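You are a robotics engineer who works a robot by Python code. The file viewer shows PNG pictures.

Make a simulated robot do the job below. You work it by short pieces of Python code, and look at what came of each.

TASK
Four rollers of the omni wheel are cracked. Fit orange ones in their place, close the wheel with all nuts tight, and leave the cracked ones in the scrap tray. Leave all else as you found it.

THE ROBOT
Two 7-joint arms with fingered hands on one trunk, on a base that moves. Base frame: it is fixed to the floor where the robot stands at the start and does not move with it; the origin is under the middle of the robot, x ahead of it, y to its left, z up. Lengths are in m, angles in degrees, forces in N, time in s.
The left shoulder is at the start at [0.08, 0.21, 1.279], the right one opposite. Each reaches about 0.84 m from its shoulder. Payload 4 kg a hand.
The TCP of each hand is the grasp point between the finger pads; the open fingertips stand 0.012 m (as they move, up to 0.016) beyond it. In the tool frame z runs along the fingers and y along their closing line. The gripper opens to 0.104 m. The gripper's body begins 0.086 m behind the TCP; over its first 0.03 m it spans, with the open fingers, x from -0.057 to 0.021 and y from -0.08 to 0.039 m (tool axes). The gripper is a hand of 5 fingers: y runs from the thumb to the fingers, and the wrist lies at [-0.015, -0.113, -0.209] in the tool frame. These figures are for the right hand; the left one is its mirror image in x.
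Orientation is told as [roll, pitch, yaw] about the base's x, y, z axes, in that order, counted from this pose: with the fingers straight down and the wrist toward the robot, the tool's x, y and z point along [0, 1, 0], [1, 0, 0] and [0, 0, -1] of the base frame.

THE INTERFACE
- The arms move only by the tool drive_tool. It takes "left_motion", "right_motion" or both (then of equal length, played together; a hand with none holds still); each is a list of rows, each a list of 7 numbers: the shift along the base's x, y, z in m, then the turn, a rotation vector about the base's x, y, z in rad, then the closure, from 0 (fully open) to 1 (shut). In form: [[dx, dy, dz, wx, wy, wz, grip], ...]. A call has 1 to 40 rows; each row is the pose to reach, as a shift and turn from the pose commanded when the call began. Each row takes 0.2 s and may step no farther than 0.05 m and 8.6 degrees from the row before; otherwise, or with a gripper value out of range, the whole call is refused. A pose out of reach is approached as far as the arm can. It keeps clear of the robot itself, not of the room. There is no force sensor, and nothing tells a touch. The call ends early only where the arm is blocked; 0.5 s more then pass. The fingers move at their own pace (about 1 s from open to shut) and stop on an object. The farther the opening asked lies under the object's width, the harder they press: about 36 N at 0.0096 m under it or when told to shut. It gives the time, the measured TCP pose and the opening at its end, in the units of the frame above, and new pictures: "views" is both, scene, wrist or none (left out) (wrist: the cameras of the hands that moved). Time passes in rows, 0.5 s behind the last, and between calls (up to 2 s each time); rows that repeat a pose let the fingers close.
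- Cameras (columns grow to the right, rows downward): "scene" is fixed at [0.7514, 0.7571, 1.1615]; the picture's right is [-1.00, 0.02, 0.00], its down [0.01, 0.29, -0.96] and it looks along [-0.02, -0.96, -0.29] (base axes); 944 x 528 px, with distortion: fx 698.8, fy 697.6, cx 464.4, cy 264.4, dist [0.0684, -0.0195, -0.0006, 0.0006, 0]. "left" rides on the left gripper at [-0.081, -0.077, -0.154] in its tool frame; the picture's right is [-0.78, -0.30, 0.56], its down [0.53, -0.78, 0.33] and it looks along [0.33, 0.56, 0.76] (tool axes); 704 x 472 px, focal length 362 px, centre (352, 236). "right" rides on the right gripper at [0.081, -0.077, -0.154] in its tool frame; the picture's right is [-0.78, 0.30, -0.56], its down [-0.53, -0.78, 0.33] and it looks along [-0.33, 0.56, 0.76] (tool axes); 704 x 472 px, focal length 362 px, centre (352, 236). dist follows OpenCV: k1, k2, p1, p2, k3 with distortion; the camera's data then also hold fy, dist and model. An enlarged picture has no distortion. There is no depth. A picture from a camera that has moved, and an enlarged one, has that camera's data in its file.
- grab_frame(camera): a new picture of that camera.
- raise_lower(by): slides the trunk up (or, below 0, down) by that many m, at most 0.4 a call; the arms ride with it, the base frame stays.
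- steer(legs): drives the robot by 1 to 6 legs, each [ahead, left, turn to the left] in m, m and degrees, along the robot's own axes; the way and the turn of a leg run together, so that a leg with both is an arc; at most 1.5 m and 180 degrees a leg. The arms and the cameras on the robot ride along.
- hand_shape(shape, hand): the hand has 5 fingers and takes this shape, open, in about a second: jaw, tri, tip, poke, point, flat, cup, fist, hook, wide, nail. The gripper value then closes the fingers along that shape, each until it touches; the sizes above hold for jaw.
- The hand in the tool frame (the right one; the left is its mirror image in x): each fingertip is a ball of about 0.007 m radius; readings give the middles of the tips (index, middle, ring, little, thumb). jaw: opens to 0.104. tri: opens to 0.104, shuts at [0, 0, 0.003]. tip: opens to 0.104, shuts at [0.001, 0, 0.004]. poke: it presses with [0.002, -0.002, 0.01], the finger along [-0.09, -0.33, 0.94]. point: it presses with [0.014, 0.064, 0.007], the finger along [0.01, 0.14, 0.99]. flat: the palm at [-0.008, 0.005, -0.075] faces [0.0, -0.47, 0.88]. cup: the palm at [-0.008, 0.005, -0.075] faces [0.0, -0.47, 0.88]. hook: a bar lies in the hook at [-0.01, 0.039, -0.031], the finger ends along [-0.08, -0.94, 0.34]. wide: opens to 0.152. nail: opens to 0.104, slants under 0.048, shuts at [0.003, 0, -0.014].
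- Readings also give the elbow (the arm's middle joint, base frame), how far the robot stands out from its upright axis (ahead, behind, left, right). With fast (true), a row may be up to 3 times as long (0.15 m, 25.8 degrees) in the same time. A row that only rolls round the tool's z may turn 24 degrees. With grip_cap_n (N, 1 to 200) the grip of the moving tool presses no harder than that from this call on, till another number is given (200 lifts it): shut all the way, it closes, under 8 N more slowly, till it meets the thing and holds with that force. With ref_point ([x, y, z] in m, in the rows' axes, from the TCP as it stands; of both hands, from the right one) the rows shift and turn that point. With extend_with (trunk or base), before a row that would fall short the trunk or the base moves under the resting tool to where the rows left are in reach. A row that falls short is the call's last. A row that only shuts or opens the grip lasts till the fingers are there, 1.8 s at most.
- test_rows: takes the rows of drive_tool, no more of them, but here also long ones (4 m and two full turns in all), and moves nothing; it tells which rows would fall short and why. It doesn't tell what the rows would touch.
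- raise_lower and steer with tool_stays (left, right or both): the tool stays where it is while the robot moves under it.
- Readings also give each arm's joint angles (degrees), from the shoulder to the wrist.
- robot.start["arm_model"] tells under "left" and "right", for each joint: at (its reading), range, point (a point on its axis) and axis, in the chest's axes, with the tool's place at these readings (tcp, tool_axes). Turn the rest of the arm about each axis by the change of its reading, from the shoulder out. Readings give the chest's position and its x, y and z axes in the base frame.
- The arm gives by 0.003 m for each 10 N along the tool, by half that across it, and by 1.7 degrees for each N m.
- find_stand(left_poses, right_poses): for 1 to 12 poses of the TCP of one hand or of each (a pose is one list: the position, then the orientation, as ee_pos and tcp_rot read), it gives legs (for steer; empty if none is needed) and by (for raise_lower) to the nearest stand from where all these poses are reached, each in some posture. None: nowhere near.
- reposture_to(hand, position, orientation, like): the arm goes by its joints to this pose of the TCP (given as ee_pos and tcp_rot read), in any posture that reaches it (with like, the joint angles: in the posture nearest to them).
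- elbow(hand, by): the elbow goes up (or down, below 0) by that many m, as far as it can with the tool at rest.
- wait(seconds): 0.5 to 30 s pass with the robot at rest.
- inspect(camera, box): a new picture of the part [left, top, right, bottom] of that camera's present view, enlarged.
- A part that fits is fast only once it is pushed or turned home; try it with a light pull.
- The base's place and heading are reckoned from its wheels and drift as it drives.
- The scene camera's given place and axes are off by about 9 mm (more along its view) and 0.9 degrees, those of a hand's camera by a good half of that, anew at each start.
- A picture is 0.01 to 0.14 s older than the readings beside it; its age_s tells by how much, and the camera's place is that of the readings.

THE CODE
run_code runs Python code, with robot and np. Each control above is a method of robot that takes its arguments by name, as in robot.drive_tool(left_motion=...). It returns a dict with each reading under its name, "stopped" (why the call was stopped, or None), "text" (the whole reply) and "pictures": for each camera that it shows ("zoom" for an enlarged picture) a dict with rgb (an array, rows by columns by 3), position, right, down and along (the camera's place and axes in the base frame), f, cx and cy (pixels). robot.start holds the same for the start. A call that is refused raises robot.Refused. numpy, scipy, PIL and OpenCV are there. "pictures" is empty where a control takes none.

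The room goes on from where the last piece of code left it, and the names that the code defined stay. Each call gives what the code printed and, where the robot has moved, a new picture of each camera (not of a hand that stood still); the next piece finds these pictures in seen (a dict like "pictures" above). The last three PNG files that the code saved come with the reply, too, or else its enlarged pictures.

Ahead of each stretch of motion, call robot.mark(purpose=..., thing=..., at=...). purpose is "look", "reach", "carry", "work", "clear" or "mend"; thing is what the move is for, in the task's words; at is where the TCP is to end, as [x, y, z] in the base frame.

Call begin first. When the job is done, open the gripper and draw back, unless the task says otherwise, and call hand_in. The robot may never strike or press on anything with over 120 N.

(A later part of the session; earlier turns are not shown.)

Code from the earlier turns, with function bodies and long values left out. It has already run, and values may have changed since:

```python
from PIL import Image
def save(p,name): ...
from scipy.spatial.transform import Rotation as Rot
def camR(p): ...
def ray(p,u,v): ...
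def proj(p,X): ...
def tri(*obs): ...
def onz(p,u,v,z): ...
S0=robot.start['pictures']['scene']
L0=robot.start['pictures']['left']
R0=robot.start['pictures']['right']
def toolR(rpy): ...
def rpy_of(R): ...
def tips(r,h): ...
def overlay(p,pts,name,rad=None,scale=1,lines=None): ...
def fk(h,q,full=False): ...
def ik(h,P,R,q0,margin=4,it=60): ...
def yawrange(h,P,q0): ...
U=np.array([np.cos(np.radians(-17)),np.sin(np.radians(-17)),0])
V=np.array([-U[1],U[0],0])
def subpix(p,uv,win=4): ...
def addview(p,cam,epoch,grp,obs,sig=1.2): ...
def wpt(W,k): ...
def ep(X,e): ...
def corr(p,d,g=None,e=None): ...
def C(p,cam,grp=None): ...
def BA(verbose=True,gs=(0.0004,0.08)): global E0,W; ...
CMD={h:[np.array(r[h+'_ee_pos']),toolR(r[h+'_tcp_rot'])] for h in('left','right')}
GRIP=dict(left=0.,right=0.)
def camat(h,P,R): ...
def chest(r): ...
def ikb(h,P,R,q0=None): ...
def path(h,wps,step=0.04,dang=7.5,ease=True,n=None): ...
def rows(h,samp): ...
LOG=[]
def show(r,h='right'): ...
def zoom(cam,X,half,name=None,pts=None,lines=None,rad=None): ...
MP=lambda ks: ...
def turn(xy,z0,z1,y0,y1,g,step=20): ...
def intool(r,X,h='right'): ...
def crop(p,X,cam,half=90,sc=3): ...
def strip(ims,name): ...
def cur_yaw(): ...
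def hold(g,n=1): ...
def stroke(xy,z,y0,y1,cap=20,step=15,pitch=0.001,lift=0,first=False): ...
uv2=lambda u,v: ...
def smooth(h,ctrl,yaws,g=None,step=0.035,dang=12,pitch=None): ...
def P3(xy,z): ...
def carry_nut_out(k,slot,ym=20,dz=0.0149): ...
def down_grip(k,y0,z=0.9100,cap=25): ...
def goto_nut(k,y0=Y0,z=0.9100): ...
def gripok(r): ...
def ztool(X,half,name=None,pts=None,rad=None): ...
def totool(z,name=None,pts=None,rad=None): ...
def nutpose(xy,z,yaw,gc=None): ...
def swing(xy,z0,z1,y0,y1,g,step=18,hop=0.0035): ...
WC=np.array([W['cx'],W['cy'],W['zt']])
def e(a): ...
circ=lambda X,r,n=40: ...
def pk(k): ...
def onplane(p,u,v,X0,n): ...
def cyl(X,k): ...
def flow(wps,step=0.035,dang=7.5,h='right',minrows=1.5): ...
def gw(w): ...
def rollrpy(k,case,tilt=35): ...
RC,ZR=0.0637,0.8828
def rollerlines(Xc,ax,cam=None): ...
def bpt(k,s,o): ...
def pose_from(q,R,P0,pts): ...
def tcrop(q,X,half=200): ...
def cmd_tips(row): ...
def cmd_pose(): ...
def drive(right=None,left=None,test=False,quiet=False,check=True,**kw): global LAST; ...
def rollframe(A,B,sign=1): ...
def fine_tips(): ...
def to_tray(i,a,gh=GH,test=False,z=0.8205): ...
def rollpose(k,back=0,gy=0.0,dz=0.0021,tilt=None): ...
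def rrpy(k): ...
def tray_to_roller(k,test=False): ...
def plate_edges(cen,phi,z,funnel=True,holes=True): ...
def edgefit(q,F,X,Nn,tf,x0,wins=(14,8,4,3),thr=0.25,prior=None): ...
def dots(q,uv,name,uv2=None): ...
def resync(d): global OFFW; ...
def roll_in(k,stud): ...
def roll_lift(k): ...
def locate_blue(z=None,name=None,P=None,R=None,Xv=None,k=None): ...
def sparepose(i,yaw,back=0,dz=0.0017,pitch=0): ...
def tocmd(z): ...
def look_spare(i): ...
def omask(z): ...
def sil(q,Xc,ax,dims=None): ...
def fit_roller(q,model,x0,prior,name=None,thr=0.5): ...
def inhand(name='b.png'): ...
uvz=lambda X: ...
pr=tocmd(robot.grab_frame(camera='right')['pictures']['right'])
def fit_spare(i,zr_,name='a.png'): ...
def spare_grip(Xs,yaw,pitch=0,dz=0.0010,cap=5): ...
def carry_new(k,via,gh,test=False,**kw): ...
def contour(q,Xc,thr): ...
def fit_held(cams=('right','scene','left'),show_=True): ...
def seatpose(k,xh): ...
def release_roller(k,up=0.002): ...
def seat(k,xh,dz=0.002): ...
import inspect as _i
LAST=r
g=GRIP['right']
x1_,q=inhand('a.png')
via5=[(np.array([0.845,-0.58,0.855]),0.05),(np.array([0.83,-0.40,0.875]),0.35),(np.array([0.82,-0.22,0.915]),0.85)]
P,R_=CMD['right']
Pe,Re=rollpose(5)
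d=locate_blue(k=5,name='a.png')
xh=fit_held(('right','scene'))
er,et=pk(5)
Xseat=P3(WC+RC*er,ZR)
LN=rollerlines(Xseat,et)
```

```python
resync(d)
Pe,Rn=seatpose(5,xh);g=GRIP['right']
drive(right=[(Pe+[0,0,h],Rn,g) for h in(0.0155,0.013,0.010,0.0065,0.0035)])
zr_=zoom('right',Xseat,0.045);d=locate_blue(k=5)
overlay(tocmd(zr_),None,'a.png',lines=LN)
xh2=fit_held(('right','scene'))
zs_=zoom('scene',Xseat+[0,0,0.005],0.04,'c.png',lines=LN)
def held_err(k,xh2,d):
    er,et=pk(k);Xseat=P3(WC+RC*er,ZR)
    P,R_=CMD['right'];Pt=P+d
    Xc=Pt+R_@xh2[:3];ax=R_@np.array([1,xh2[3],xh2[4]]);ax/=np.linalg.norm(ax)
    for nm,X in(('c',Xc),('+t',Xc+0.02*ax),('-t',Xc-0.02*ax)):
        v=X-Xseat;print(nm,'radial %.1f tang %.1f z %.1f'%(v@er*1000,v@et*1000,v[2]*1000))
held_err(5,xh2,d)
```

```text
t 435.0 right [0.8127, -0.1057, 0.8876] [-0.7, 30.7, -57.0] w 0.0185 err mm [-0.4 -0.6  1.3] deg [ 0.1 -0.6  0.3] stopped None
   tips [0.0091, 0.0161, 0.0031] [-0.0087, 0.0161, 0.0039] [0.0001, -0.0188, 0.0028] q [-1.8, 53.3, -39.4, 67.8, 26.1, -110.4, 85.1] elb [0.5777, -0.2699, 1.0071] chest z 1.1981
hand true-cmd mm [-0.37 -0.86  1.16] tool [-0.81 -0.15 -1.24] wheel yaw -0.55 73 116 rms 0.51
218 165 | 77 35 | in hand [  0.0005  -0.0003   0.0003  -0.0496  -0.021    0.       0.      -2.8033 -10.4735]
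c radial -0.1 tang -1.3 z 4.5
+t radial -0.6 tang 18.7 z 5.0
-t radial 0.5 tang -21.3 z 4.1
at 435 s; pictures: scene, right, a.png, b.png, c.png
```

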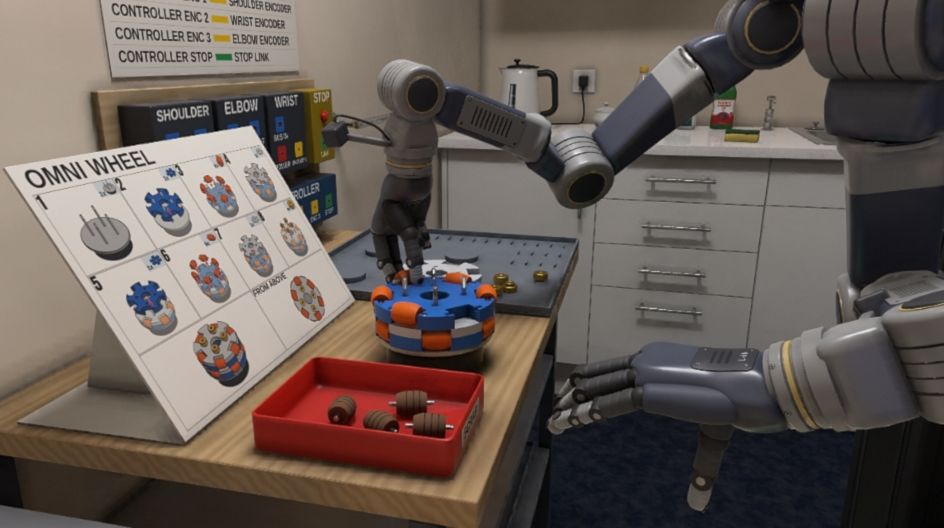

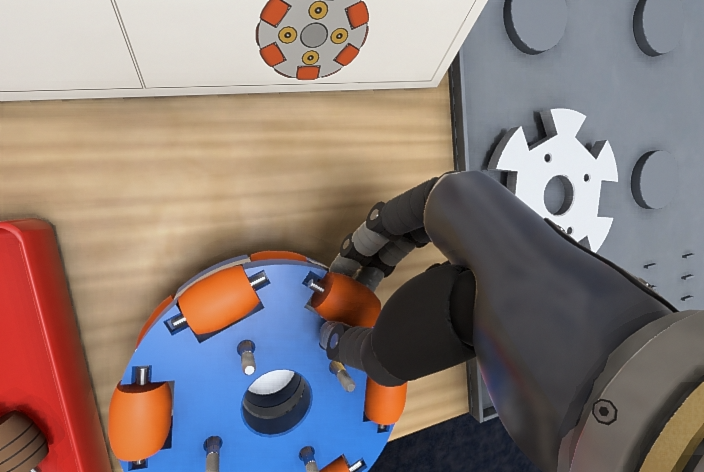

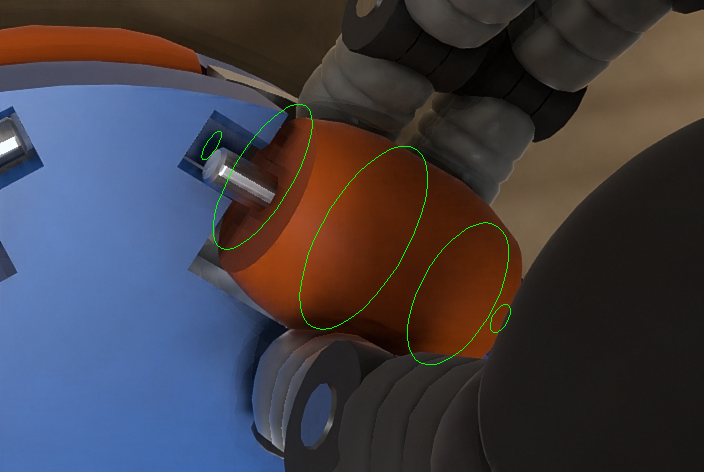

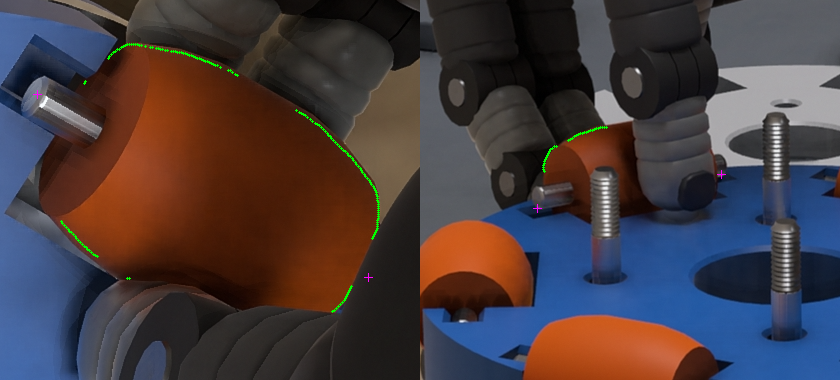

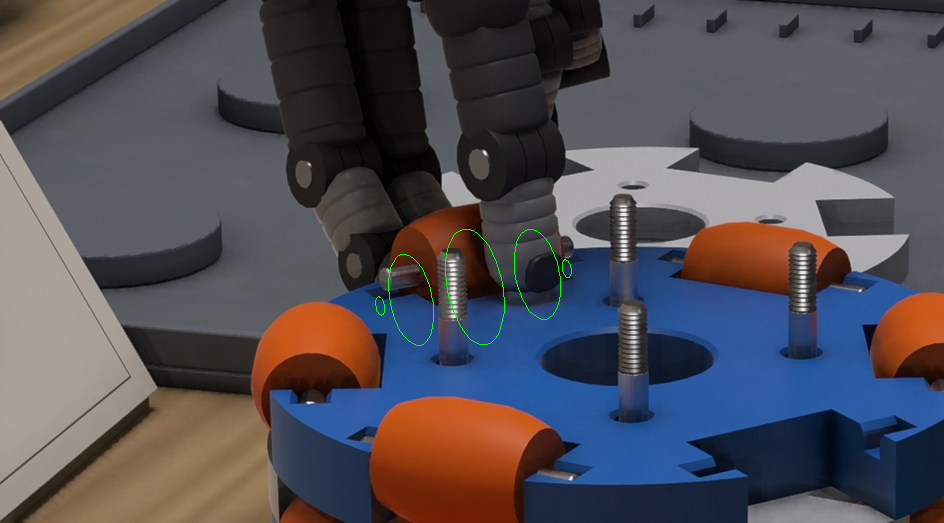

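```python
def trim_release(k,xh2,dyaw,dr,dt,up=0.0):
    er,et=pk(k);P,R_=CMD['right'];Rz=Rot.from_euler('z',dyaw,degrees=True).as_matrix()
    Xc0=P+R_@xh2[:3];Pn=Xc0+Rz@(P-Xc0)+dr*er+dt*et;Rn=Rz@R_;y,z=Rn[:,1],Rn[:,2];Pu=Pn+[0,0,up]
    robot.mark(purpose='clear',thing='orange roller',at=list(map(float,Pu-0.03*z)))
    s=[(Pn,Rn,GRIP['right']),(Pn,Rn,GRIP['right']),(Pu+0.002*y,Rn,gw(0.026)),(Pu+0.004*y,Rn,gw(0.031)),(Pu+0.004*y,Rn,gw(0.031))]+[(Pu+0.004*y-b*z,Rn,gw(0.031)) for b in(0.004,0.013,0.028)]
    return drive(right=s)
trim_release(5,xh2,-1.6,0.0004,0.0007,up=0.0)
zr_=zoom('right',Xseat,0.045);d=locate_blue(k=5)
overlay(tocmd(zr_),None,'a.png',lines=LN)
zs_=zoom('scene',WC,0.085,'b.png',lines=LN)
```

```text
t 437.0 right [0.8227, -0.1192, 0.9089] [-1.1, 30.9, -59.0] w 0.0281 err mm [-0.9  0.9  0.7] deg [ 0.  -0.2  0.1] stopped None
   tips [0.0084, 0.0226, 0.0036] [-0.009, 0.0222, 0.0029] [-0.0005, -0.0235, 0.0029] q [-1.3, 56.3, -37.7, 66.1, 26.6, -112.5, 84.5] elb [0.5801, -0.2717, 1.0198] chest z 1.198
hand true-cmd mm [ 0.11 -0.5  -0.12] tool [-0.17  0.48 -0.14] wheel yaw -0.42 78 121 rms 0.51
at 437 s; pictures: scene, right, a.png, b.png
```

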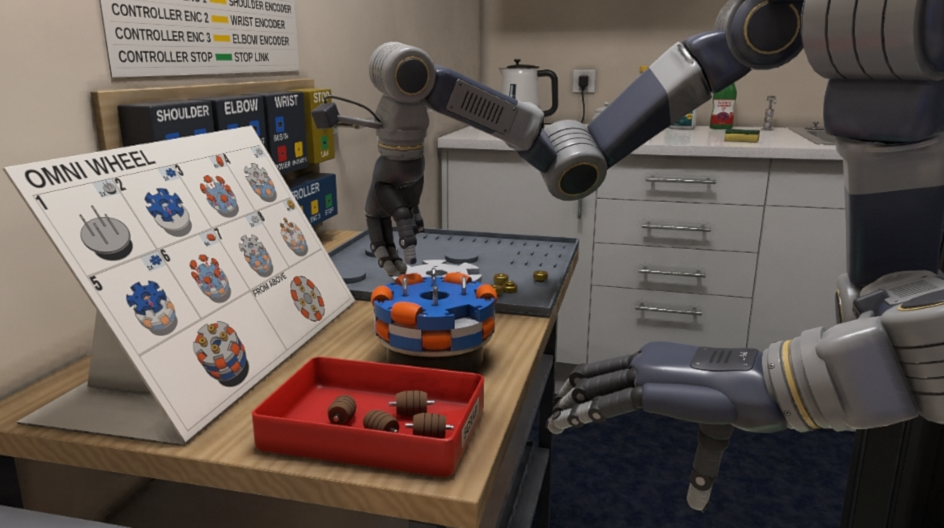

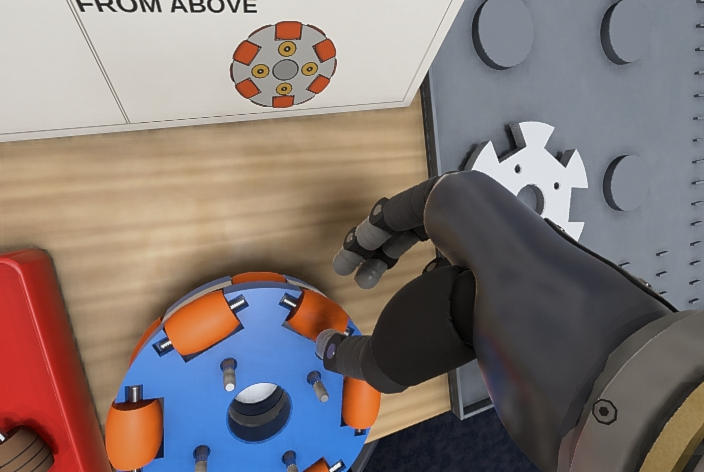

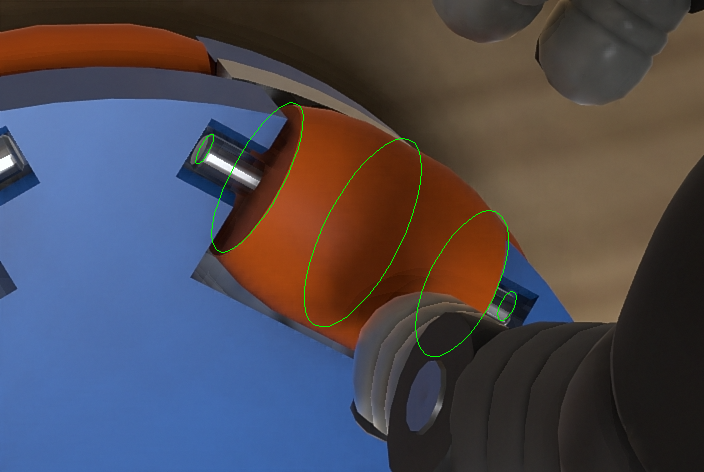

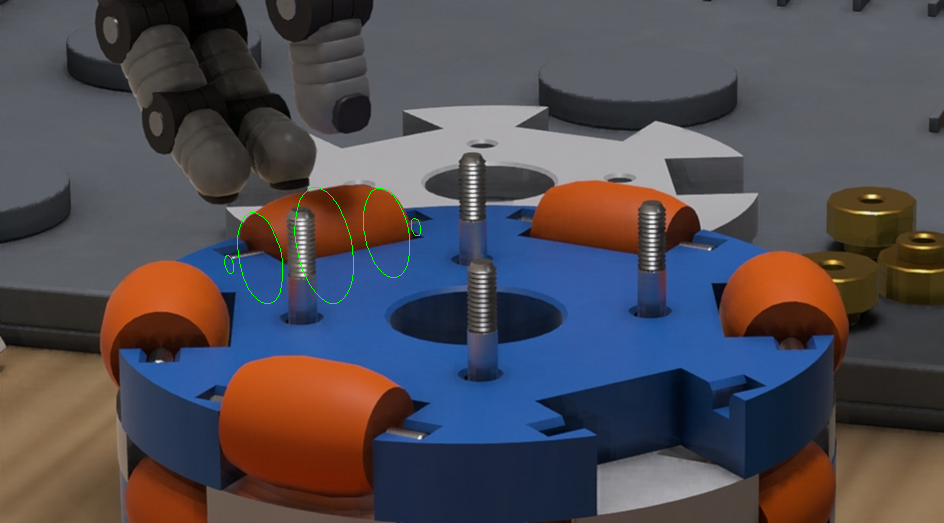

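```python
def ispic(v): return isinstance(v,dict) and 'rgb' in v and 'position' in v
names=[(k,v) for k,v in list(globals().items()) if ispic(v)]
for k,v in names:
    print(k,np.round(v['position'],2),np.round(v['along'],2),round(v['f']))
st=robot.start['pictures']
strip([Image.fromarray(np.asarray(st[c]['rgb']).astype('uint8')) for c in('left','right')],'a.png')
print([ (r['time'],list(r['pictures'])) for r in LOG if r.get('pictures')])
```

```text
zg [0.75 0.76 1.16] [-0.02 -0.96 -0.29] 1146
zw [0.75 0.76 1.16] [-0.02 -0.96 -0.29] 2611
zl [0.5  0.1  1.28] [ 0.55  0.34 -0.76] 949
zm [0.75 0.76 1.16] [-0.02 -0.96 -0.29] 2543
zm2 [0.75 0.76 1.16] [-0.02 -0.96 -0.29] 6083
zr [ 0.26 -0.18  1.19] [ 0.56 -0.33 -0.76] 657
S0 [0.75 0.76 1.16] [-0.02 -0.96 -0.29] 699
L0 [0.5  0.1  1.28] [ 0.55  0.34 -0.76] 362
R0 [ 0.26 -0.18  1.19] [ 0.56 -0.33 -0.76] 362
zf [0.75 0.76 1.16] [-0.02 -0.96 -0.29] 2618
p [0.46 0.26 1.05] [ 0.86 -0.15 -0.48] 362
z [ 0.91 -0.1   1.09] [-0.27 -0.2  -0.94] 746
zlf [0.5  0.1  1.28] [ 0.55  0.34 -0.76] 534
zrf [ 0.26 -0.18  1.19] [ 0.56 -0.33 -0.76] 534
zb [ 0.26 -0.18  1.19] [ 0.56 -0.33 -0.76] 1202
S1 [0.75 0.76 1.16] [-0.02 -0.96 -0.29] 699
L1 [0.81 0.01 1.28] [ 0.6   0.24 -0.76] 362
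R1 [ 0.53 -0.23  1.19] [ 0.49 -0.42 -0.76] 362
c [ 0.63 -0.38  1.09] [-0.05  0.65 -0.76] 2159
pl [0.46 0.26 1.05] [ 0.86 -0.15 -0.48] 362
pr [ 0.63 -0.38  1.09] [-0.05  0.65 -0.76] 362
z2r [ 0.66 -0.05  1.15] [ 0.34 -0.55 -0.76] 640
z2l [0.46 0.26 1.05] [ 0.86 -0.15 -0.48] 1284
z2s [0.75 0.76 1.16] [-0.02 -0.96 -0.29] 4154
zt_ [ 0.66 -0.05  1.15] [ 0.34 -0.55 -0.76] 1508
zi_ [ 0.66 -0.05  1.15] [ 0.34 -0.55 -0.76] 1930
z3r [0.79 0.05 1.09] [-0.12 -0.64 -0.76] 944
z3s [0.75 0.76 1.16] [-0.02 -0.96 -0.29] 4150
z3l [0.46 0.26 1.05] [ 0.86 -0.15 -0.48] 2123
z4r [0.79 0.05 1.06] [-0.12 -0.64 -0.76] 1148
z4s [0.75 0.76 1.16] [-0.02 -0.96 -0.29] 4146
z4l [0.46 0.26 1.05] [ 0.86 -0.15 -0.48] 2141
z5r [ 0.64 -0.01  1.06] [ 0.64 -0.12 -0.76] 802
z5s [0.75 0.76 1.16] [-0.02 -0.96 -0.29] 4146
z6r [ 0.75 -0.16  1.06] [-0.21  0.62 -0.76] 700
z6s [0.75 0.76 1.16] [-0.02 -0.96 -0.29] 4146
z6l [0.46 0.26 1.05] [ 0.86 -0.15 -0.48] 2135
z7s [0.75 0.76 1.16] [-0.02 -0.96 -0.29] 4146
z7r [0.79 0.04 1.07] [-0.12 -0.64 -0.76] 1154
z8s [0.75 0.76 1.16] [-0.02 -0.96 -0.29] 4146
z8r [ 0.75 -0.17  1.07] [-0.21  0.62 -0.75] 1162
z8l [0.46 0.26 1.05] [ 0.86 -0.15 -0.48] 2135
z9s [0.75 0.76 1.16] [-0.02 -0.96 -0.29] 4146
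z9r [ 0.75 -0.17  1.07] [-0.21  0.62 -0.76] 1153
z10s [0.75 0.76 1.16] [-0.02 -0.96 -0.29] 4146
z10r [ 0.75 -0.17  1.07] [-0.21  0.62 -0.76] 1162
z11s [0.75 0.76 1.16] [-0.02 -0.96 -0.29] 4146
z11r [ 0.75 -0.16  1.07] [-0.21  0.61 -0.76] 1162
z12s [0.75 0.76 1.16] [-0.02 -0.96 -0.29] 4146
z12r [ 0.75 -0.17  1.07] [-0.21  0.61 -0.76] 1163
z13s [0.75 0.76 1.16] [-0.02 -0.96 -0.29] 4146
z13r [ 0.75 -0.17  1.07] [-0.22  0.61 -0.76] 1180
z14r [ 0.6  -0.23  0.97] [ 0.64 -0.12 -0.76] 1146
z14s [0.75 0.76 1.16] [-0.02 -0.96 -0.29] 4150
za [0.75 0.76 1.16] [-0.02 -0.96 -0.29] 4150
zb_ [ 0.9  -0.09  1.09] [-0.27 -0.2  -0.94] 1941
zs [0.75 0.76 1.16] [-0.02 -0.96 -0.29] 4146
zs2 [0.75 0.76 1.16] [-0.02 -0.96 -0.29] 4150
zt1 [ 0.08 -0.08 -0.16] [-0.34  0.56  0.76] 1963
zt2 [ 0.08 -0.08 -0.16] [-0.34  0.56  0.76] 1986
zp [0.79 0.03 1.08] [ 0.35 -0.55 -0.76] 608
zp1 [ 0.08 -0.08 -0.16] [-0.34  0.56  0.76] 549
zsp [0.75 0.76 1.16] [-0.02 -0.96 -0.29] 4011
zp2 [ 0.08 -0.08 -0.16] [-0.34  0.56  0.76] 551
zsp2 [0.75 0.76 1.16] [-0.02 -0.96 -0.29] 4011
zp3 [ 0.08 -0.08 -0.16] [-0.34  0.56  0.76] 560
zw_s [0.75 0.76 1.16] [-0.02 -0.96 -0.29] 4150
_ [ 0.08 -0.08 -0.16] [-0.34  0.56  0.76] 1743
zr5 [ 0.91 -0.1   1.09] [-0.27 -0.2  -0.94] 746
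zs5 [0.75 0.76 1.16] [-0.02 -0.96 -0.29] 4150
ref5 [ 0.08 -0.08 -0.16] [-0.34  0.56  0.76] 1400
held5 [ 0.08 -0.08 -0.16] [-0.34  0.56  0.76] 1400
zc [0.46 0.26 1.05] [ 0.86 -0.15 -0.48] 2159
q1 [ 0.08 -0.08 -0.16] [-0.34  0.56  0.76] 1400
q2 [ 0.08 -0.08 -0.16] [-0.34  0.56  0.76] 1389
q3 [ 0.08 -0.08 -0.16] [-0.34  0.56  0.76] 1412
q [ 0.08 -0.08 -0.16] [-0.34  0.56  0.76] 1743
s_ [0.75 0.76 1.17] [-0.01 -0.96 -0.29] 4150
l_ [0.45 0.26 1.05] [ 0.86 -0.15 -0.48] 2159
cq [ 0.86 -0.11  1.1 ] [-0.07 -0.08 -0.99] 1408
zh [0.83 0.01 1.09] [ 0.09 -0.6  -0.79] 1525
s1 [0.75 0.76 1.16] [-0.02 -0.96 -0.29] 4150
l1 [0.46 0.26 1.05] [ 0.86 -0.15 -0.48] 2159
s2 [0.75 0.76 1.16] [-0.02 -0.96 -0.29] 4150
s3 [0.75 0.76 1.16] [-0.02 -0.96 -0.29] 4150
zk [0.87 0.03 1.08] [ 0.1  -0.33 -0.94] 954
REFSEAT [ 0.08 -0.08 -0.16] [-0.34  0.56  0.76] 1400
REFHELD [ 0.08 -0.08 -0.16] [-0.34  0.56  0.76] 1392
zsr [0.75 0.76 1.16] [-0.02 -0.96 -0.29] 4146
zsr4 [0.75 0.76 1.16] [-0.02 -0.96 -0.29] 4150
cS [0.75 0.76 1.17] [-0.01 -0.96 -0.29] 6083
cR [ 0.89 -0.04  1.09] [-0.52 -0.4  -0.75] 1708
zr_ [ 0.9  -0.09  1.08] [-0.25 -0.25 -0.93] 1708
zs_ [0.75 0.76 1.16] [-0.02 -0.96 -0.29] 4150
z3_ [ 0.64 -0.54  1.01] [-0.45  0.47 -0.76] 1334
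zsm [0.75 0.76 1.16] [-0.02 -0.96 -0.29] 4146
zfl [ 0.63 -0.38  1.09] [-0.05  0.65 -0.76] 2159
z4h [ 0.56 -0.42  1.01] [ 0.45 -0.47 -0.76] 2159
zl_ [0.46 0.26 1.05] [ 0.86 -0.15 -0.48] 2159
[(7.4, ['scene', 'right', 'left']), (9.3, ['scene', 'right']), (11.7, ['scene', 'right']), (14.7, ['scene', 'right']), (18.2, ['scene', 'right'])]
at 437 s; pictures: a.png
```

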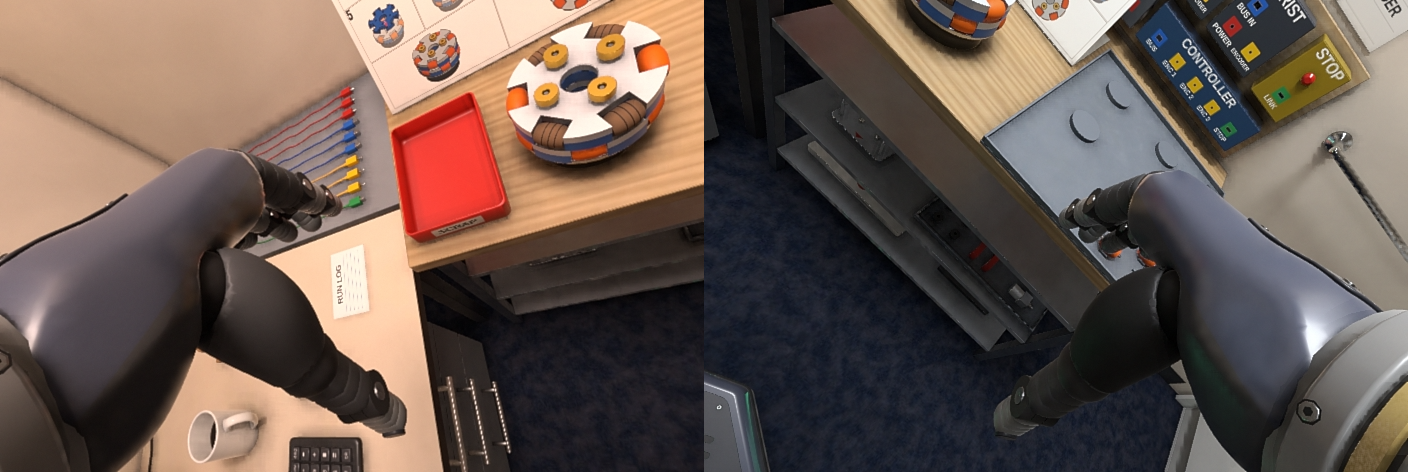

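```python
for k,v in names:
    if k in('pr','c','zfl'): 
        Image.fromarray(np.asarray(v['rgb']).astype('uint8')).save({'pr':'a.png','c':'c.png','zfl':'b.png'}[k])
import os;os.remove('c.png')
im=Image.open('a.png');im=Image.fromarray((255*(np.asarray(im)/255.)**0.55).astype('uint8')).resize((1408,944),Image.BICUBIC);im.save('a.png')
print(LAST['text'])
```

```text
time: 437.0
left_ee_pos: [0.6101, 0.2594, 0.8593]
left_tcp_rot: [-4.9, -25.1, -27.9]
left_grip_width: 0.1035
left_shape: jaw
left_fingertips: [[-0.0056, 0.0577, 0.0026], [0.0115, 0.0592, 0.0043], [0.0282, 0.0608, -0.0003], [0.0427, 0.0564, -0.0183], [0.0003, -0.0592, 0.0024]]
left_joint angles: [42.2, -19.3, 36.3, 117.5, 75.2, -101.4, -78.0]
left_elbow: [0.3293, 0.1186, 0.922]
right_ee_pos: [0.8227, -0.1192, 0.9089]
right_tcp_rot: [-1.1, 30.9, -59.0]
right_grip_width: 0.0281
right_shape: tri
right_fingertips: [[0.0084, 0.0226, 0.0036], [-0.009, 0.0222, 0.0029], [-0.0251, -0.0068, -0.056], [-0.0363, -0.0087, -0.062], [-0.0005, -0.0235, 0.0029]]
right_joint angles: [-1.3, 56.3, -37.7, 66.1, 26.6, -112.5, 84.5]
right_elbow: [0.5801, -0.2717, 1.0198]
right joints allow a turn about the tool's z of: [50.0, -160.0]
trunk travel left (down, up): [-0.574, 0.266]
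robot x, y, heading: [0.3012, -0.0052, -9.7]
stands out: [0.599, 0.27, 0.457, 0.287]
chest position: [0.3057, -0.0036, 1.198]
chest axes: [[0.9855, -0.1694, -0.0019], [0.1694, 0.9855, -0.0003], [0.002, 0.0, 1.0]]
at 437 s; pictures: b.png, a.png
```

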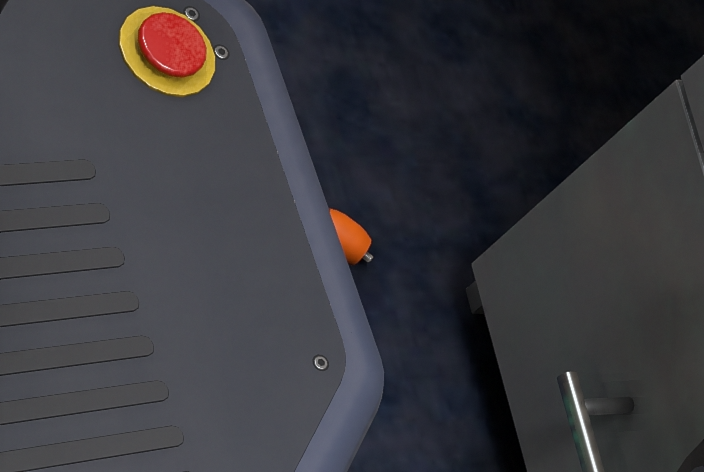

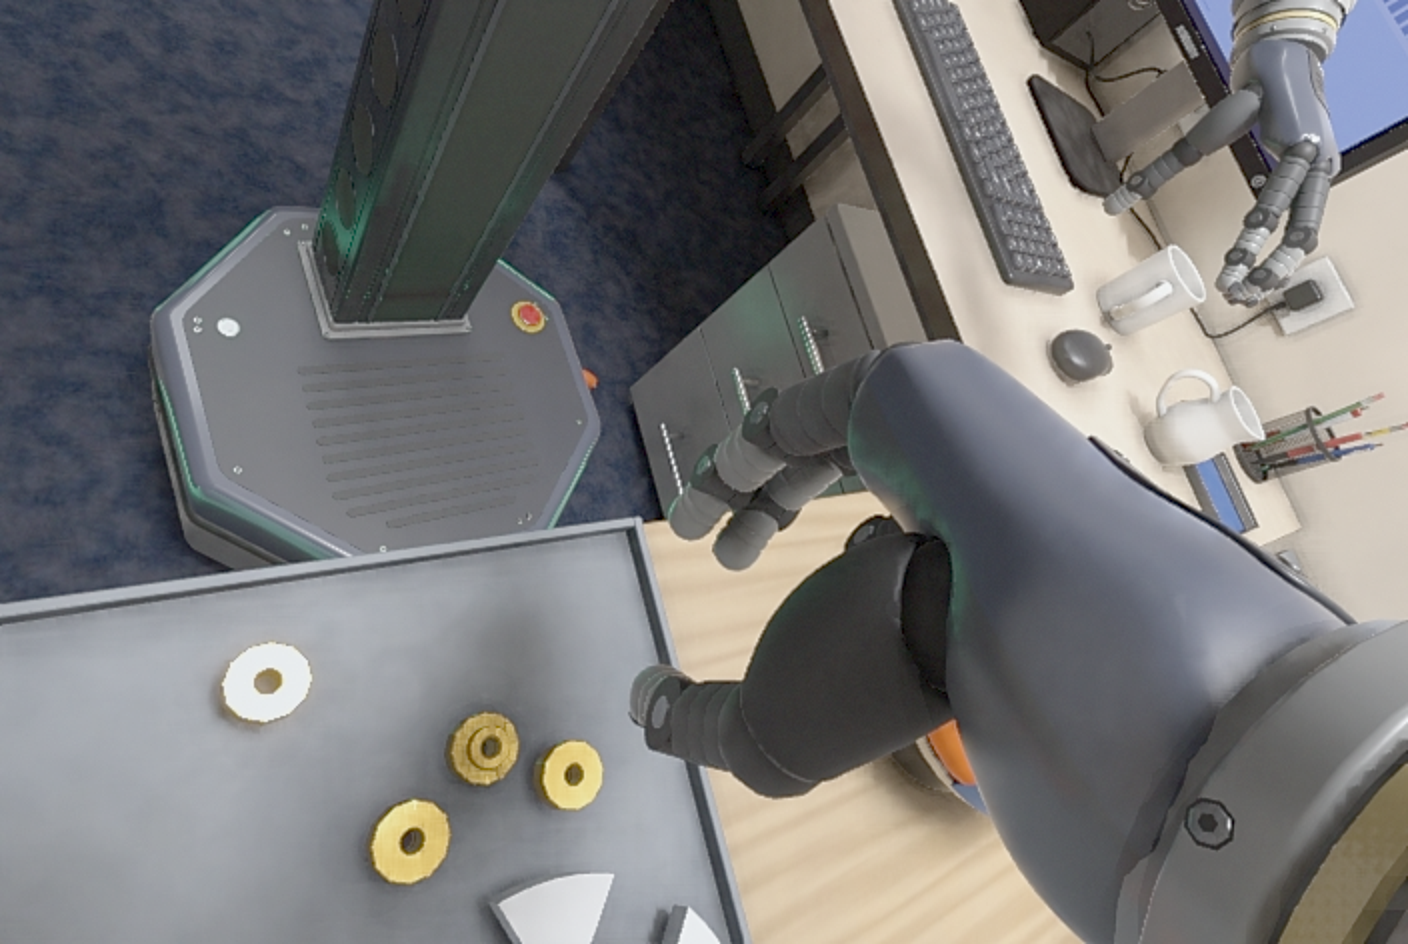

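```python
import cv2
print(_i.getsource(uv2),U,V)
def floormap(p,z=0.0,u0=-1.0,u1=1.0,v0=-1.0,v1=1.2,res=0.004,gam=0.55):
    us=np.arange(u0,u1,res);vs=np.arange(v1,v0,-res);UU,VV=np.meshgrid(us,vs)
    X=UU[...,None]*np.array([U[0],U[1],0])+VV[...,None]*np.array([V[0],V[1],0])+[0,0,z]
    D=X-np.array(p['position']);zc=D@np.array(p['along']);mx=p['f']*(D@np.array(p['right']))/zc+p['cx'];my=p['f']*(D@np.array(p['down']))/zc+p['cy']
    mx[zc<0.05]=-9
    im=cv2.remap(np.asarray(p['rgb']).astype('uint8'),mx.astype('f4'),my.astype('f4'),cv2.INTER_LINEAR)
    im=(255*(im/255.)**gam).astype('uint8').copy()
    for u in np.arange(-0.8,1.0,0.2): x=int((u-u0)/res);im[::6,x]=(255,255,0) if abs(u)>1e-6 else (255,0,0)
    for v in np.arange(-0.8,1.2,0.2): y=int((v1-v)/res);im[y,::6]=(255,255,0) if abs(v)>1e-6 else (255,0,0)
    return Image.fromarray(im)
strip([floormap(pr),floormap(S0),floormap(R0)],'a.png')
strip([floormap(pr,0.74),floormap(L0,0.74),floormap(L0,0.0)],'b.png')
```

```text
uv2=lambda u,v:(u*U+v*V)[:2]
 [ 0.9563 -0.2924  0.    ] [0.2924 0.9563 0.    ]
at 437 s; pictures: a.png, b.png
```

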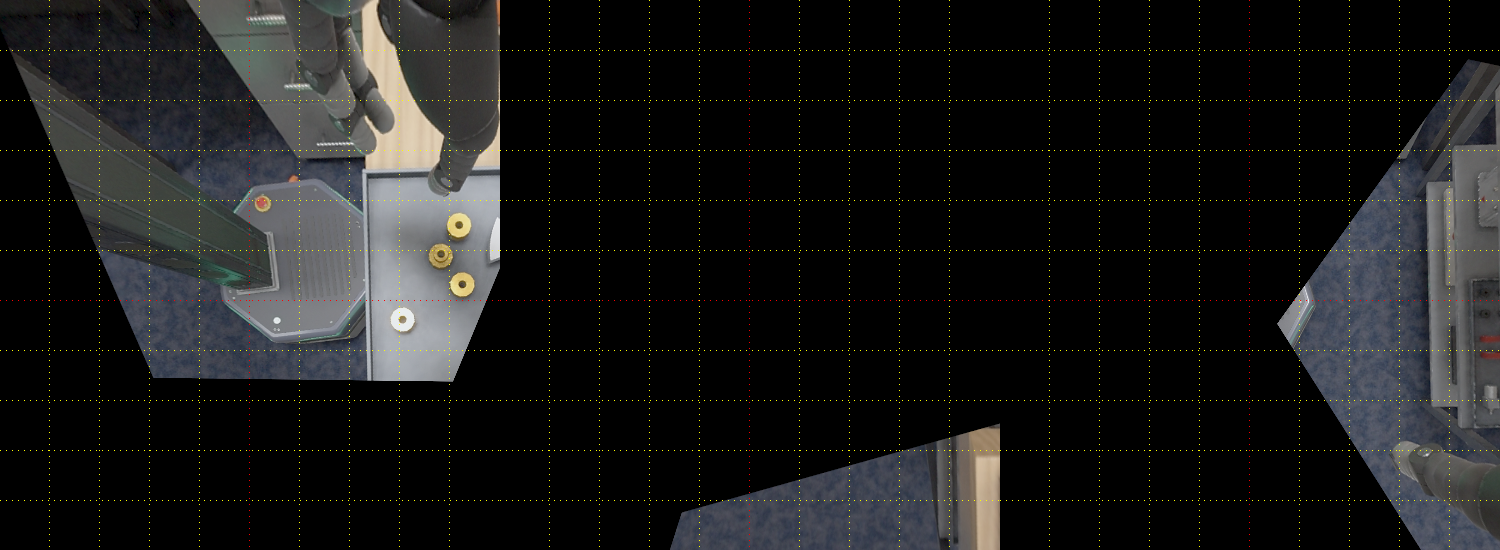

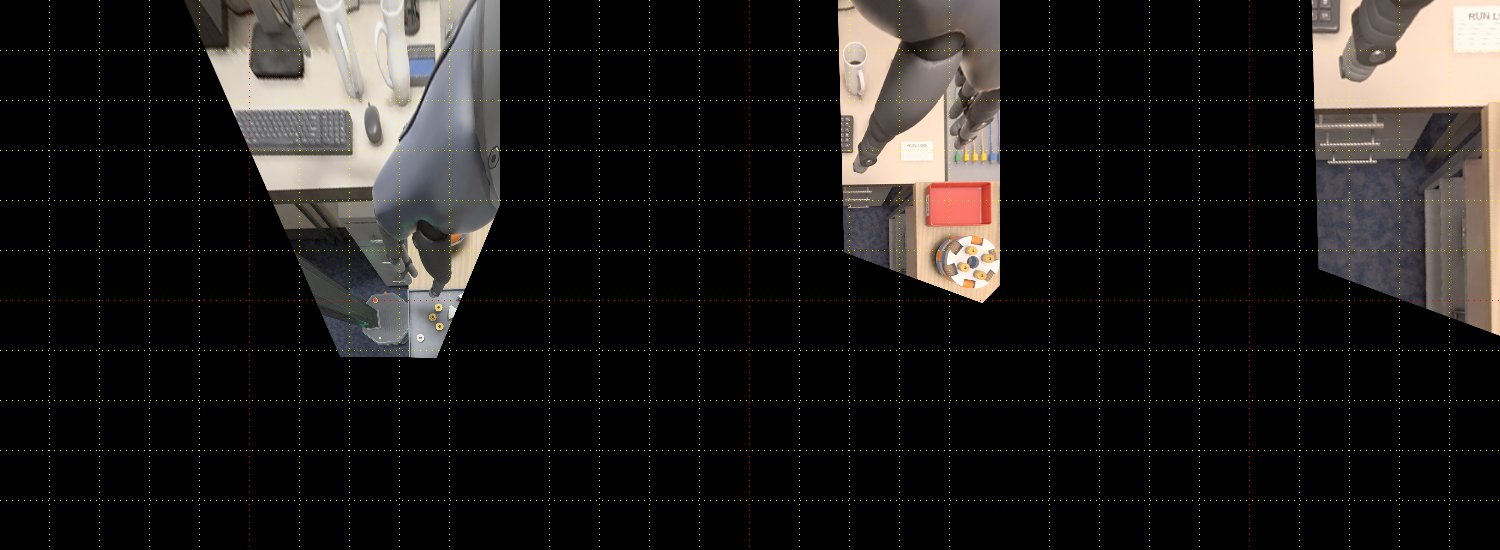

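```python
def rel2w(a,l,z,st=None):
    x,y,h=st if st is not None else LAST['robot x, y, heading'];return np.array([x,y,0])+a*e(h)+l*e(h+90)+[0,0,z]
print(e(0))
Pt=rel2w(0.31,-0.17,0.91);print(Pt,Pt@U,Pt@V)
print(ikb('right',Pt,toolR([0,0,30.3])))
s=flow([(np.array([0.80,-0.15,0.94]),[0,22,-48],gw(0.034)),(np.array([0.68,-0.20,0.935]),[0,6,-5],gw(0.04)),(Pt,[0,0,30.3],gw(0.04))],step=0.045)
drive(right=s,test=True);print(len(s))
B=P3(uv2(0.04,0.03),0);ST=[B[0],B[1],73.0];print(ST)
XF=np.array([0.311,0.401,0.013])
# IK from the floor stand
def ik_at(h,P,R,st,cz,q0):
    A=Rot.from_euler('z',st[2],degrees=True).as_matrix();c=np.array([st[0],st[1],cz])+0.005*e(st[2])
    q,ok=ik(h,A.T@(np.array(P)-c),A.T@R,q0,it=200);pts=fk(h,q,True)[2]@A.T+c
    return q.round(),ok,[(round(p@U,3),round(p@V,3),round(p[2],3)) for p in pts[[1,3,5]]]
for cz in(0.625,0.66,0.70):print(cz,ik_at('right',XF,toolR([0,0,113]),ST,cz,ikb('right',Pt,toolR([0,0,30.3]))[0]))
print(robot.find_stand(right_poses=[[0.311,0.401,0.014,0,0,113],[0.311,0.401,0.10,0,0,113]]))
```

```text
[1. 0. 0.]
[ 0.5781 -0.225   0.91  ] 0.6186475860257632 -0.046142453842405826
(array([  69.,   -9.,  -49.,  138.,   27., -111.,  -47.]), True, array([ 0.321, -0.168,  0.904]), array([ 0.488, -0.295,  1.119]))
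every row is in reach
right fingertips at the last pose, as now bent (base frame): [[0.592, -0.206, 0.906], [0.602, -0.22, 0.906], [0.584, -0.249, 0.966], [0.588, -0.26, 0.972], [0.557, -0.236, 0.907]]
15
[np.float64(0.04702334138020352), np.float64(0.016994274489981594), 73.0]
0.625 (array([ 66.,  15., -86.,  62.,  47., -34., -48.]), True, [(np.float64(0.25), np.float64(0.112), np.float64(0.625)), (np.float64(0.329), np.float64(0.126), np.float64(0.336)), (np.float64(0.265), np.float64(0.397), np.float64(0.222))])
0.66 (array([ 55.,  18., -82.,  52.,  58., -27., -54.]), True, [(np.float64(0.25), np.float64(0.112), np.float64(0.66)), (np.float64(0.335), np.float64(0.147), np.float64(0.374)), (np.float64(0.265), np.float64(0.397), np.float64(0.222))])
0.7 (array([ 40.,  22., -79.,  37.,  84., -18., -72.]), True, [(np.float64(0.25), np.float64(0.112), np.float64(0.7)), (np.float64(0.334), np.float64(0.181), np.float64(0.42)), (np.float64(0.265), np.float64(0.397), np.float64(0.222))])
{'stopped': None, 'text': 'legs: [[-0.225, 0.075, 0.0], [0.0, 0.0, 90.0]]\nby: -0.5', 'legs': [[-0.225, 0.075, 0.0], [0.0, 0.0, 90.0]], 'by': -0.5, 'pictures': {}}
at 437 s; pictures: scene
```

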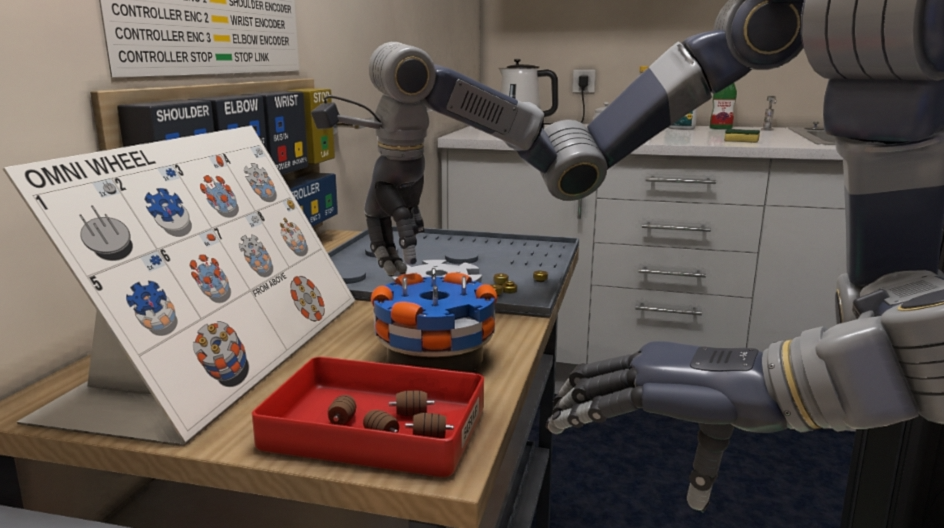

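```python
HOME=list(LAST['robot x, y, heading'])
Pt=rel2w(0.32,-0.18,0.90)
robot.mark(purpose='mend',thing='orange roller on the floor',at=[0.311,0.401,0.014])
s=flow([(np.array([0.80,-0.15,0.94]),[0,22,-48],gw(0.034)),(np.array([0.68,-0.21,0.935]),[0,6,-5],gw(0.04)),(Pt,[0,0,28],gw(0.04))],step=0.045)
drive(right=s)
def leg_to(st):
    x,y,h=LAST['robot x, y, heading'];d=np.array([st[0]-x,st[1]-y,0]);a,l=d@e(h),d@e(h+90);th=np.radians(st[2]-h)
    M=np.eye(2) if abs(th)<1e-6 else np.array([[np.sin(th),-(1-np.cos(th))],[1-np.cos(th),np.sin(th)]])/th
    al=np.linalg.solve(M,[a,l]);return [float(al[0]),float(al[1]),float(np.degrees(th))]
B=P3(uv2(0.04,0.01),0);ST=[B[0],B[1],73.0];lg=leg_to(ST);print(lg)
x,y,h=LAST['robot x, y, heading']
for t in np.linspace(0,1,9):
    th=np.radians(lg[2])*max(t,1e-6);M=np.array([[np.sin(th),-(1-np.cos(th))],[1-np.cos(th),np.sin(th)]])/np.radians(lg[2]);al=M@lg[:2]
    p_=rel2w(al[0],al[1],0);st=[p_[0],p_[1],h+np.degrees(th)];rh=rel2w(0.32,-0.18,0.9,st);lh=rel2w(0.26,0.313,0.86,st)
    print('base uv %.3f %.3f  to roller %.3f | right %.2f %.2f | left %.2f %.2f'%(p_@U,p_@V,np.linalg.norm((p_-XF)[:2]),rh@U,rh@V,lh@U,lh@V))
print(LAST['stands out'])
```

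```text
t 440.6 right [0.586, -0.2359, 0.8991] [0.2, 0.0, 28.2] w 0.0374 err mm [-0.3  0.6 -0.9] deg [0.2 0.1 0.2] stopped None
   tips [0.008, 0.0275, 0.0037] [-0.0092, 0.0267, 0.0041] [0.0, -0.0276, 0.0026] q [104.9, 45.6, -109.1, 136.1, 50.6, -73.3, -6.9] elb [0.2406, -0.4162, 0.993] chest z 1.1986
[-0.24004191818053597, 0.15190091445948073, 82.7]
base uv 0.290 0.083  to roller 0.406 | right 0.63 -0.05 | left 0.51 0.43
base uv 0.256 0.095  to roller 0.387 | right 0.62 0.02 | left 0.41 0.47
base uv 0.221 0.101  to roller 0.376 | right 0.59 0.09 | left 0.30 0.50
base uv 0.186 0.100  to roller 0.374 | right 0.55 0.16 | left 0.20 0.51
base uv 0.151 0.094  to roller 0.382 | right 0.50 0.21 | left 0.09 0.50
base uv 0.118 0.081  to roller 0.399 | right 0.44 0.26 | left -0.02 0.46
base uv 0.088 0.062  to roller 0.423 | right 0.37 0.30 | left -0.11 0.42
base uv 0.062 0.038  to roller 0.452 | right 0.30 0.32 | left -0.20 0.35
base uv 0.040 0.010  to roller 0.485 | right 0.22 0.33 | left -0.27 0.27
[0.376, 0.27, 0.456, 0.492]
at 441 s; pictures: scene, right
```

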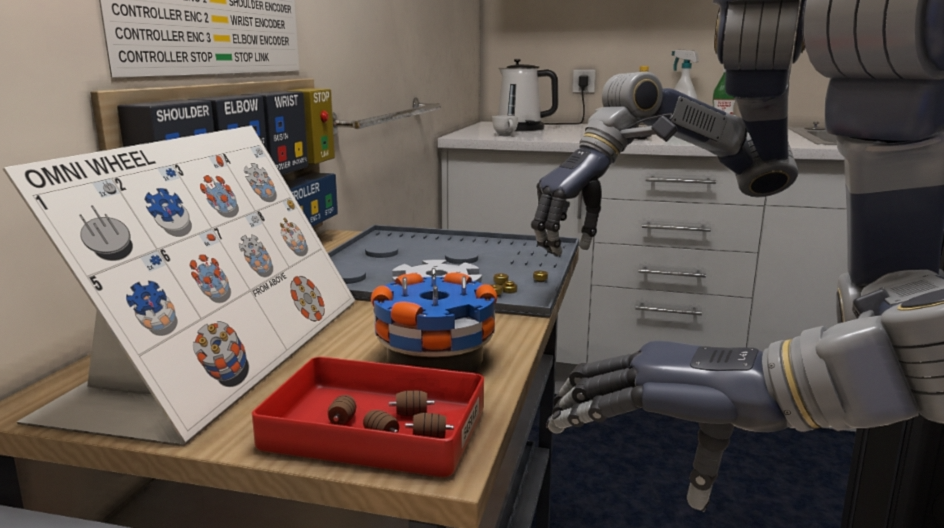

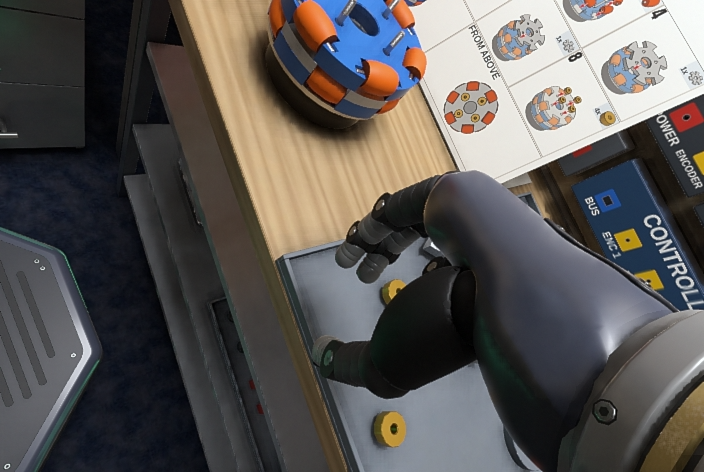

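```python
B=P3(uv2(0.025,0.01),0);ST=[B[0],B[1],73.0];lg=leg_to(ST);print(lg)
def ride(st0,st1,dz=0):
    Rz=Rot.from_euler('z',st1[2]-st0[2],degrees=True).as_matrix()
    for h in CMD:
        P,R_=CMD[h];CMD[h]=[Rz@(P-[st0[0],st0[1],0])+[st1[0],st1[1],dz],Rz@R_]
st0=list(LAST['robot x, y, heading'])
r=robot.steer(legs=[lg]);LAST=r;LOG.append(r);print(r['text'])
ride(st0,r['robot x, y, heading']);print(CMD['right'][0],rpy_of(CMD['right'][1]),CMD['left'][0],rpy_of(CMD['left'][1]))
```

```text
[-0.25086732286603075, 0.1642015484492724, 82.7]
time: 444.6
left_ee_pos: [-0.1905, 0.3439, 0.8593]
left_tcp_rot: [-5.0, -25.1, 54.0]
left_grip_width: 0.1035
left_shape: jaw
left_fingertips: [[-0.0056, 0.0577, 0.0026], [0.0115, 0.0592, 0.0043], [0.0282, 0.0608, -0.0003], [0.0427, 0.0564, -0.0183], [0.0003, -0.0592, 0.0024]]
left_joint angles: [42.1, -19.3, 36.1, 117.4, 75.1, -101.2, -78.0]
left_elbow: [-0.0888, 0.0401, 0.9217]
right_ee_pos: [0.2965, 0.2476, 0.8989]
right_tcp_rot: [0.3, 0.0, 110.1]
right_grip_width: 0.0374
right_shape: tri
right_fingertips: [[0.008, 0.0275, 0.0037], [-0.0092, 0.0267, 0.0041], [-0.0254, -0.0068, -0.055], [-0.0363, -0.0087, -0.062], [0.0, -0.0276, 0.0026]]
right_joint angles: [104.7, 45.5, -109.0, 136.1, 50.5, -73.5, -6.8]
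right_elbow: [0.4242, -0.1205, 0.9907]
trunk travel left (down, up): [-0.574, 0.266]
robot x, y, heading: [0.0265, 0.0037, 72.1]
stands out: [0.376, 0.27, 0.456, 0.493]
chest position: [0.028, 0.0045, 1.1974]
chest axes: [[0.3078, 0.9515, -0.0009], [-0.9515, 0.3078, 0.0006], [0.0008, 0.0007, 1.0]]
cut short: leg 1
[0.2961 0.2529 0.9   ] [  0.    0.  109.8] [-0.1919  0.3472  0.86  ] [ -5.  -25.   53.8]
at 445 s; pictures: scene, right, left
```

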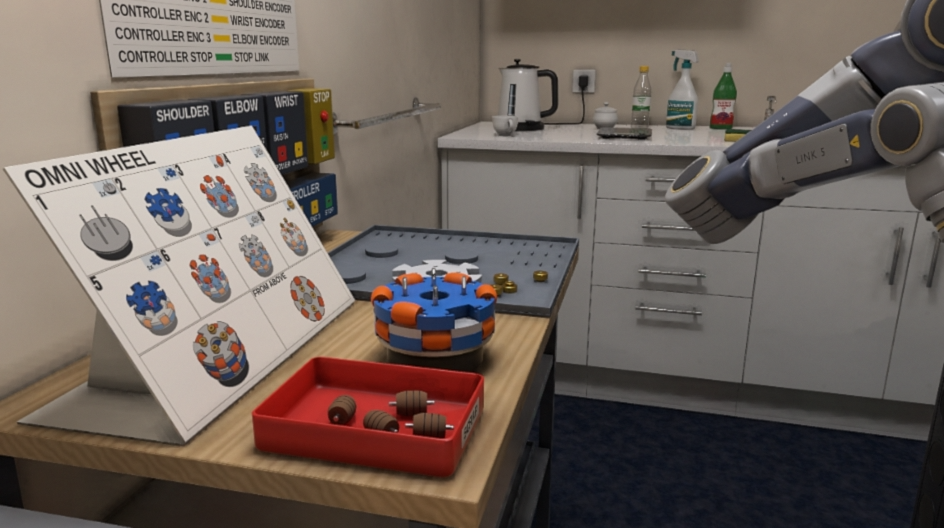

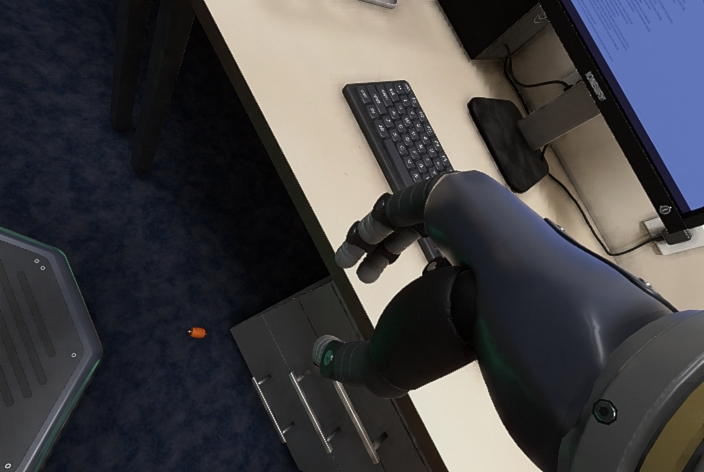

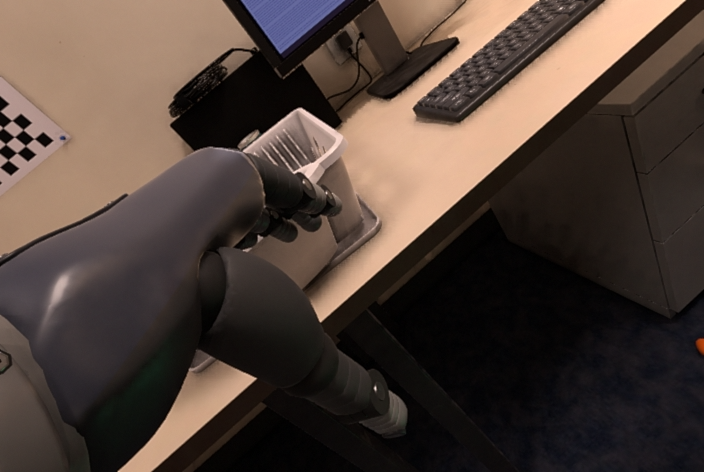

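```python
print({k:v for k,v in r.items() if k not in('text','pictures')})
for x in LOG:
    if 'cut short' in x['text']: print(x['time'],x['robot x, y, heading'],x['text'][-80:])
pR=C(seen['right'],'right');pL=C(seen['left'],'left')
uvz=lambda X:np.round([X@U,X@V,X[2]],3)
print('roller',uvz(onz(pR,(198,332),0.013)),onz(pR,(198,332),0.013))
print('ped corner',uvz(onz(pR,(231,329),0.03)),uvz(onz(pL,(672,317),0.03)),uvz(tri([(pR,(231,329)),(pL,(672,317))])[0]) if False else '')
print('legs',uvz(onz(pR,(142,177),0)),uvz(onz(pR,(121,131),0)))
for z in(0.72,0.74,0.76):
    print(z,'desk edge R',uvz(onz(pR,(204,0),z)),uvz(onz(pR,(443,470),z)),'L',uvz(onz(pL,(680,5),z)),uvz(onz(pL,(330,312),z)),uvz(onz(pL,(152,470),z)))
print('organiser',uvz(onz(pL,(380,230),0.74)),uvz(onz(pL,(195,370),0.74)))
strip([floormap(pR),floormap(pL),floormap(pL,0.74)],'a.png')
zf1=zoom('right',onz(pR,(198,332),0.013),0.06,'b.png')
```

```text
{'stopped': None, 'time': 444.6, 'left_ee_pos': [-0.1905, 0.3439, 0.8593], 'left_tcp_rot': [-5.0, -25.1, 54.0], 'left_grip_width': 0.1035, 'left_shape': 'jaw', 'left_fingertips': [[-0.0056, 0.0577, 0.0026], [0.0115, 0.0592, 0.0043], [0.0282, 0.0608, -0.0003], [0.0427, 0.0564, -0.0183], [0.0003, -0.0592, 0.0024]], 'left_joint angles': [42.1, -19.3, 36.1, 117.4, 75.1, -101.2, -78.0], 'left_elbow': [-0.0888, 0.0401, 0.9217], 'right_ee_pos': [0.2965, 0.2476, 0.8989], 'right_tcp_rot': [0.3, 0.0, 110.1], 'right_grip_width': 0.0374, 'right_shape': 'tri', 'right_fingertips': [[0.008, 0.0275, 0.0037], [-0.0092, 0.0267, 0.0041], [-0.0254, -0.0068, -0.055], [-0.0363, -0.0087, -0.062], [0.0, -0.0276, 0.0026]], 'right_joint angles': [104.7, 45.5, -109.0, 136.1, 50.5, -73.5, -6.8], 'right_elbow': [0.4242, -0.1205, 0.9907], 'trunk travel left (down, up)': [-0.574, 0.266], 'robot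 x, y, heading': [0.0265, 0.0037, 72.1], 'stands out': [0.376, 0.27, 0.456, 0.493], 'chest position': [0.028, 0.0045, 1.1974], 'chest axes': [[0.3078, 0.9515, -0.0009], [-0.9515, 0.3078, 0.0006], [0.0008, 0.0007, 1.0]], 'cut short': 'leg 1'}
444.6 [0.0265, 0.0037, 72.1] 15, -0.0009], [-0.9515, 0.3078, 0.0006], [0.0008, 0.0007, 1.0]]
cut short: leg 1
Traceback (most recent call last):
  File "code117", line 6, in <module>
    print('roller',uvz(onz(pR,(198,332),0.013)),onz(pR,(198,332),0.013))
                       ~~~^^^^^^^^^^^^^^^^^^^^
TypeError: onz() missing 1 required positional argument: 'z'
at 445 s; pictures: none, as the robot has not moved
```

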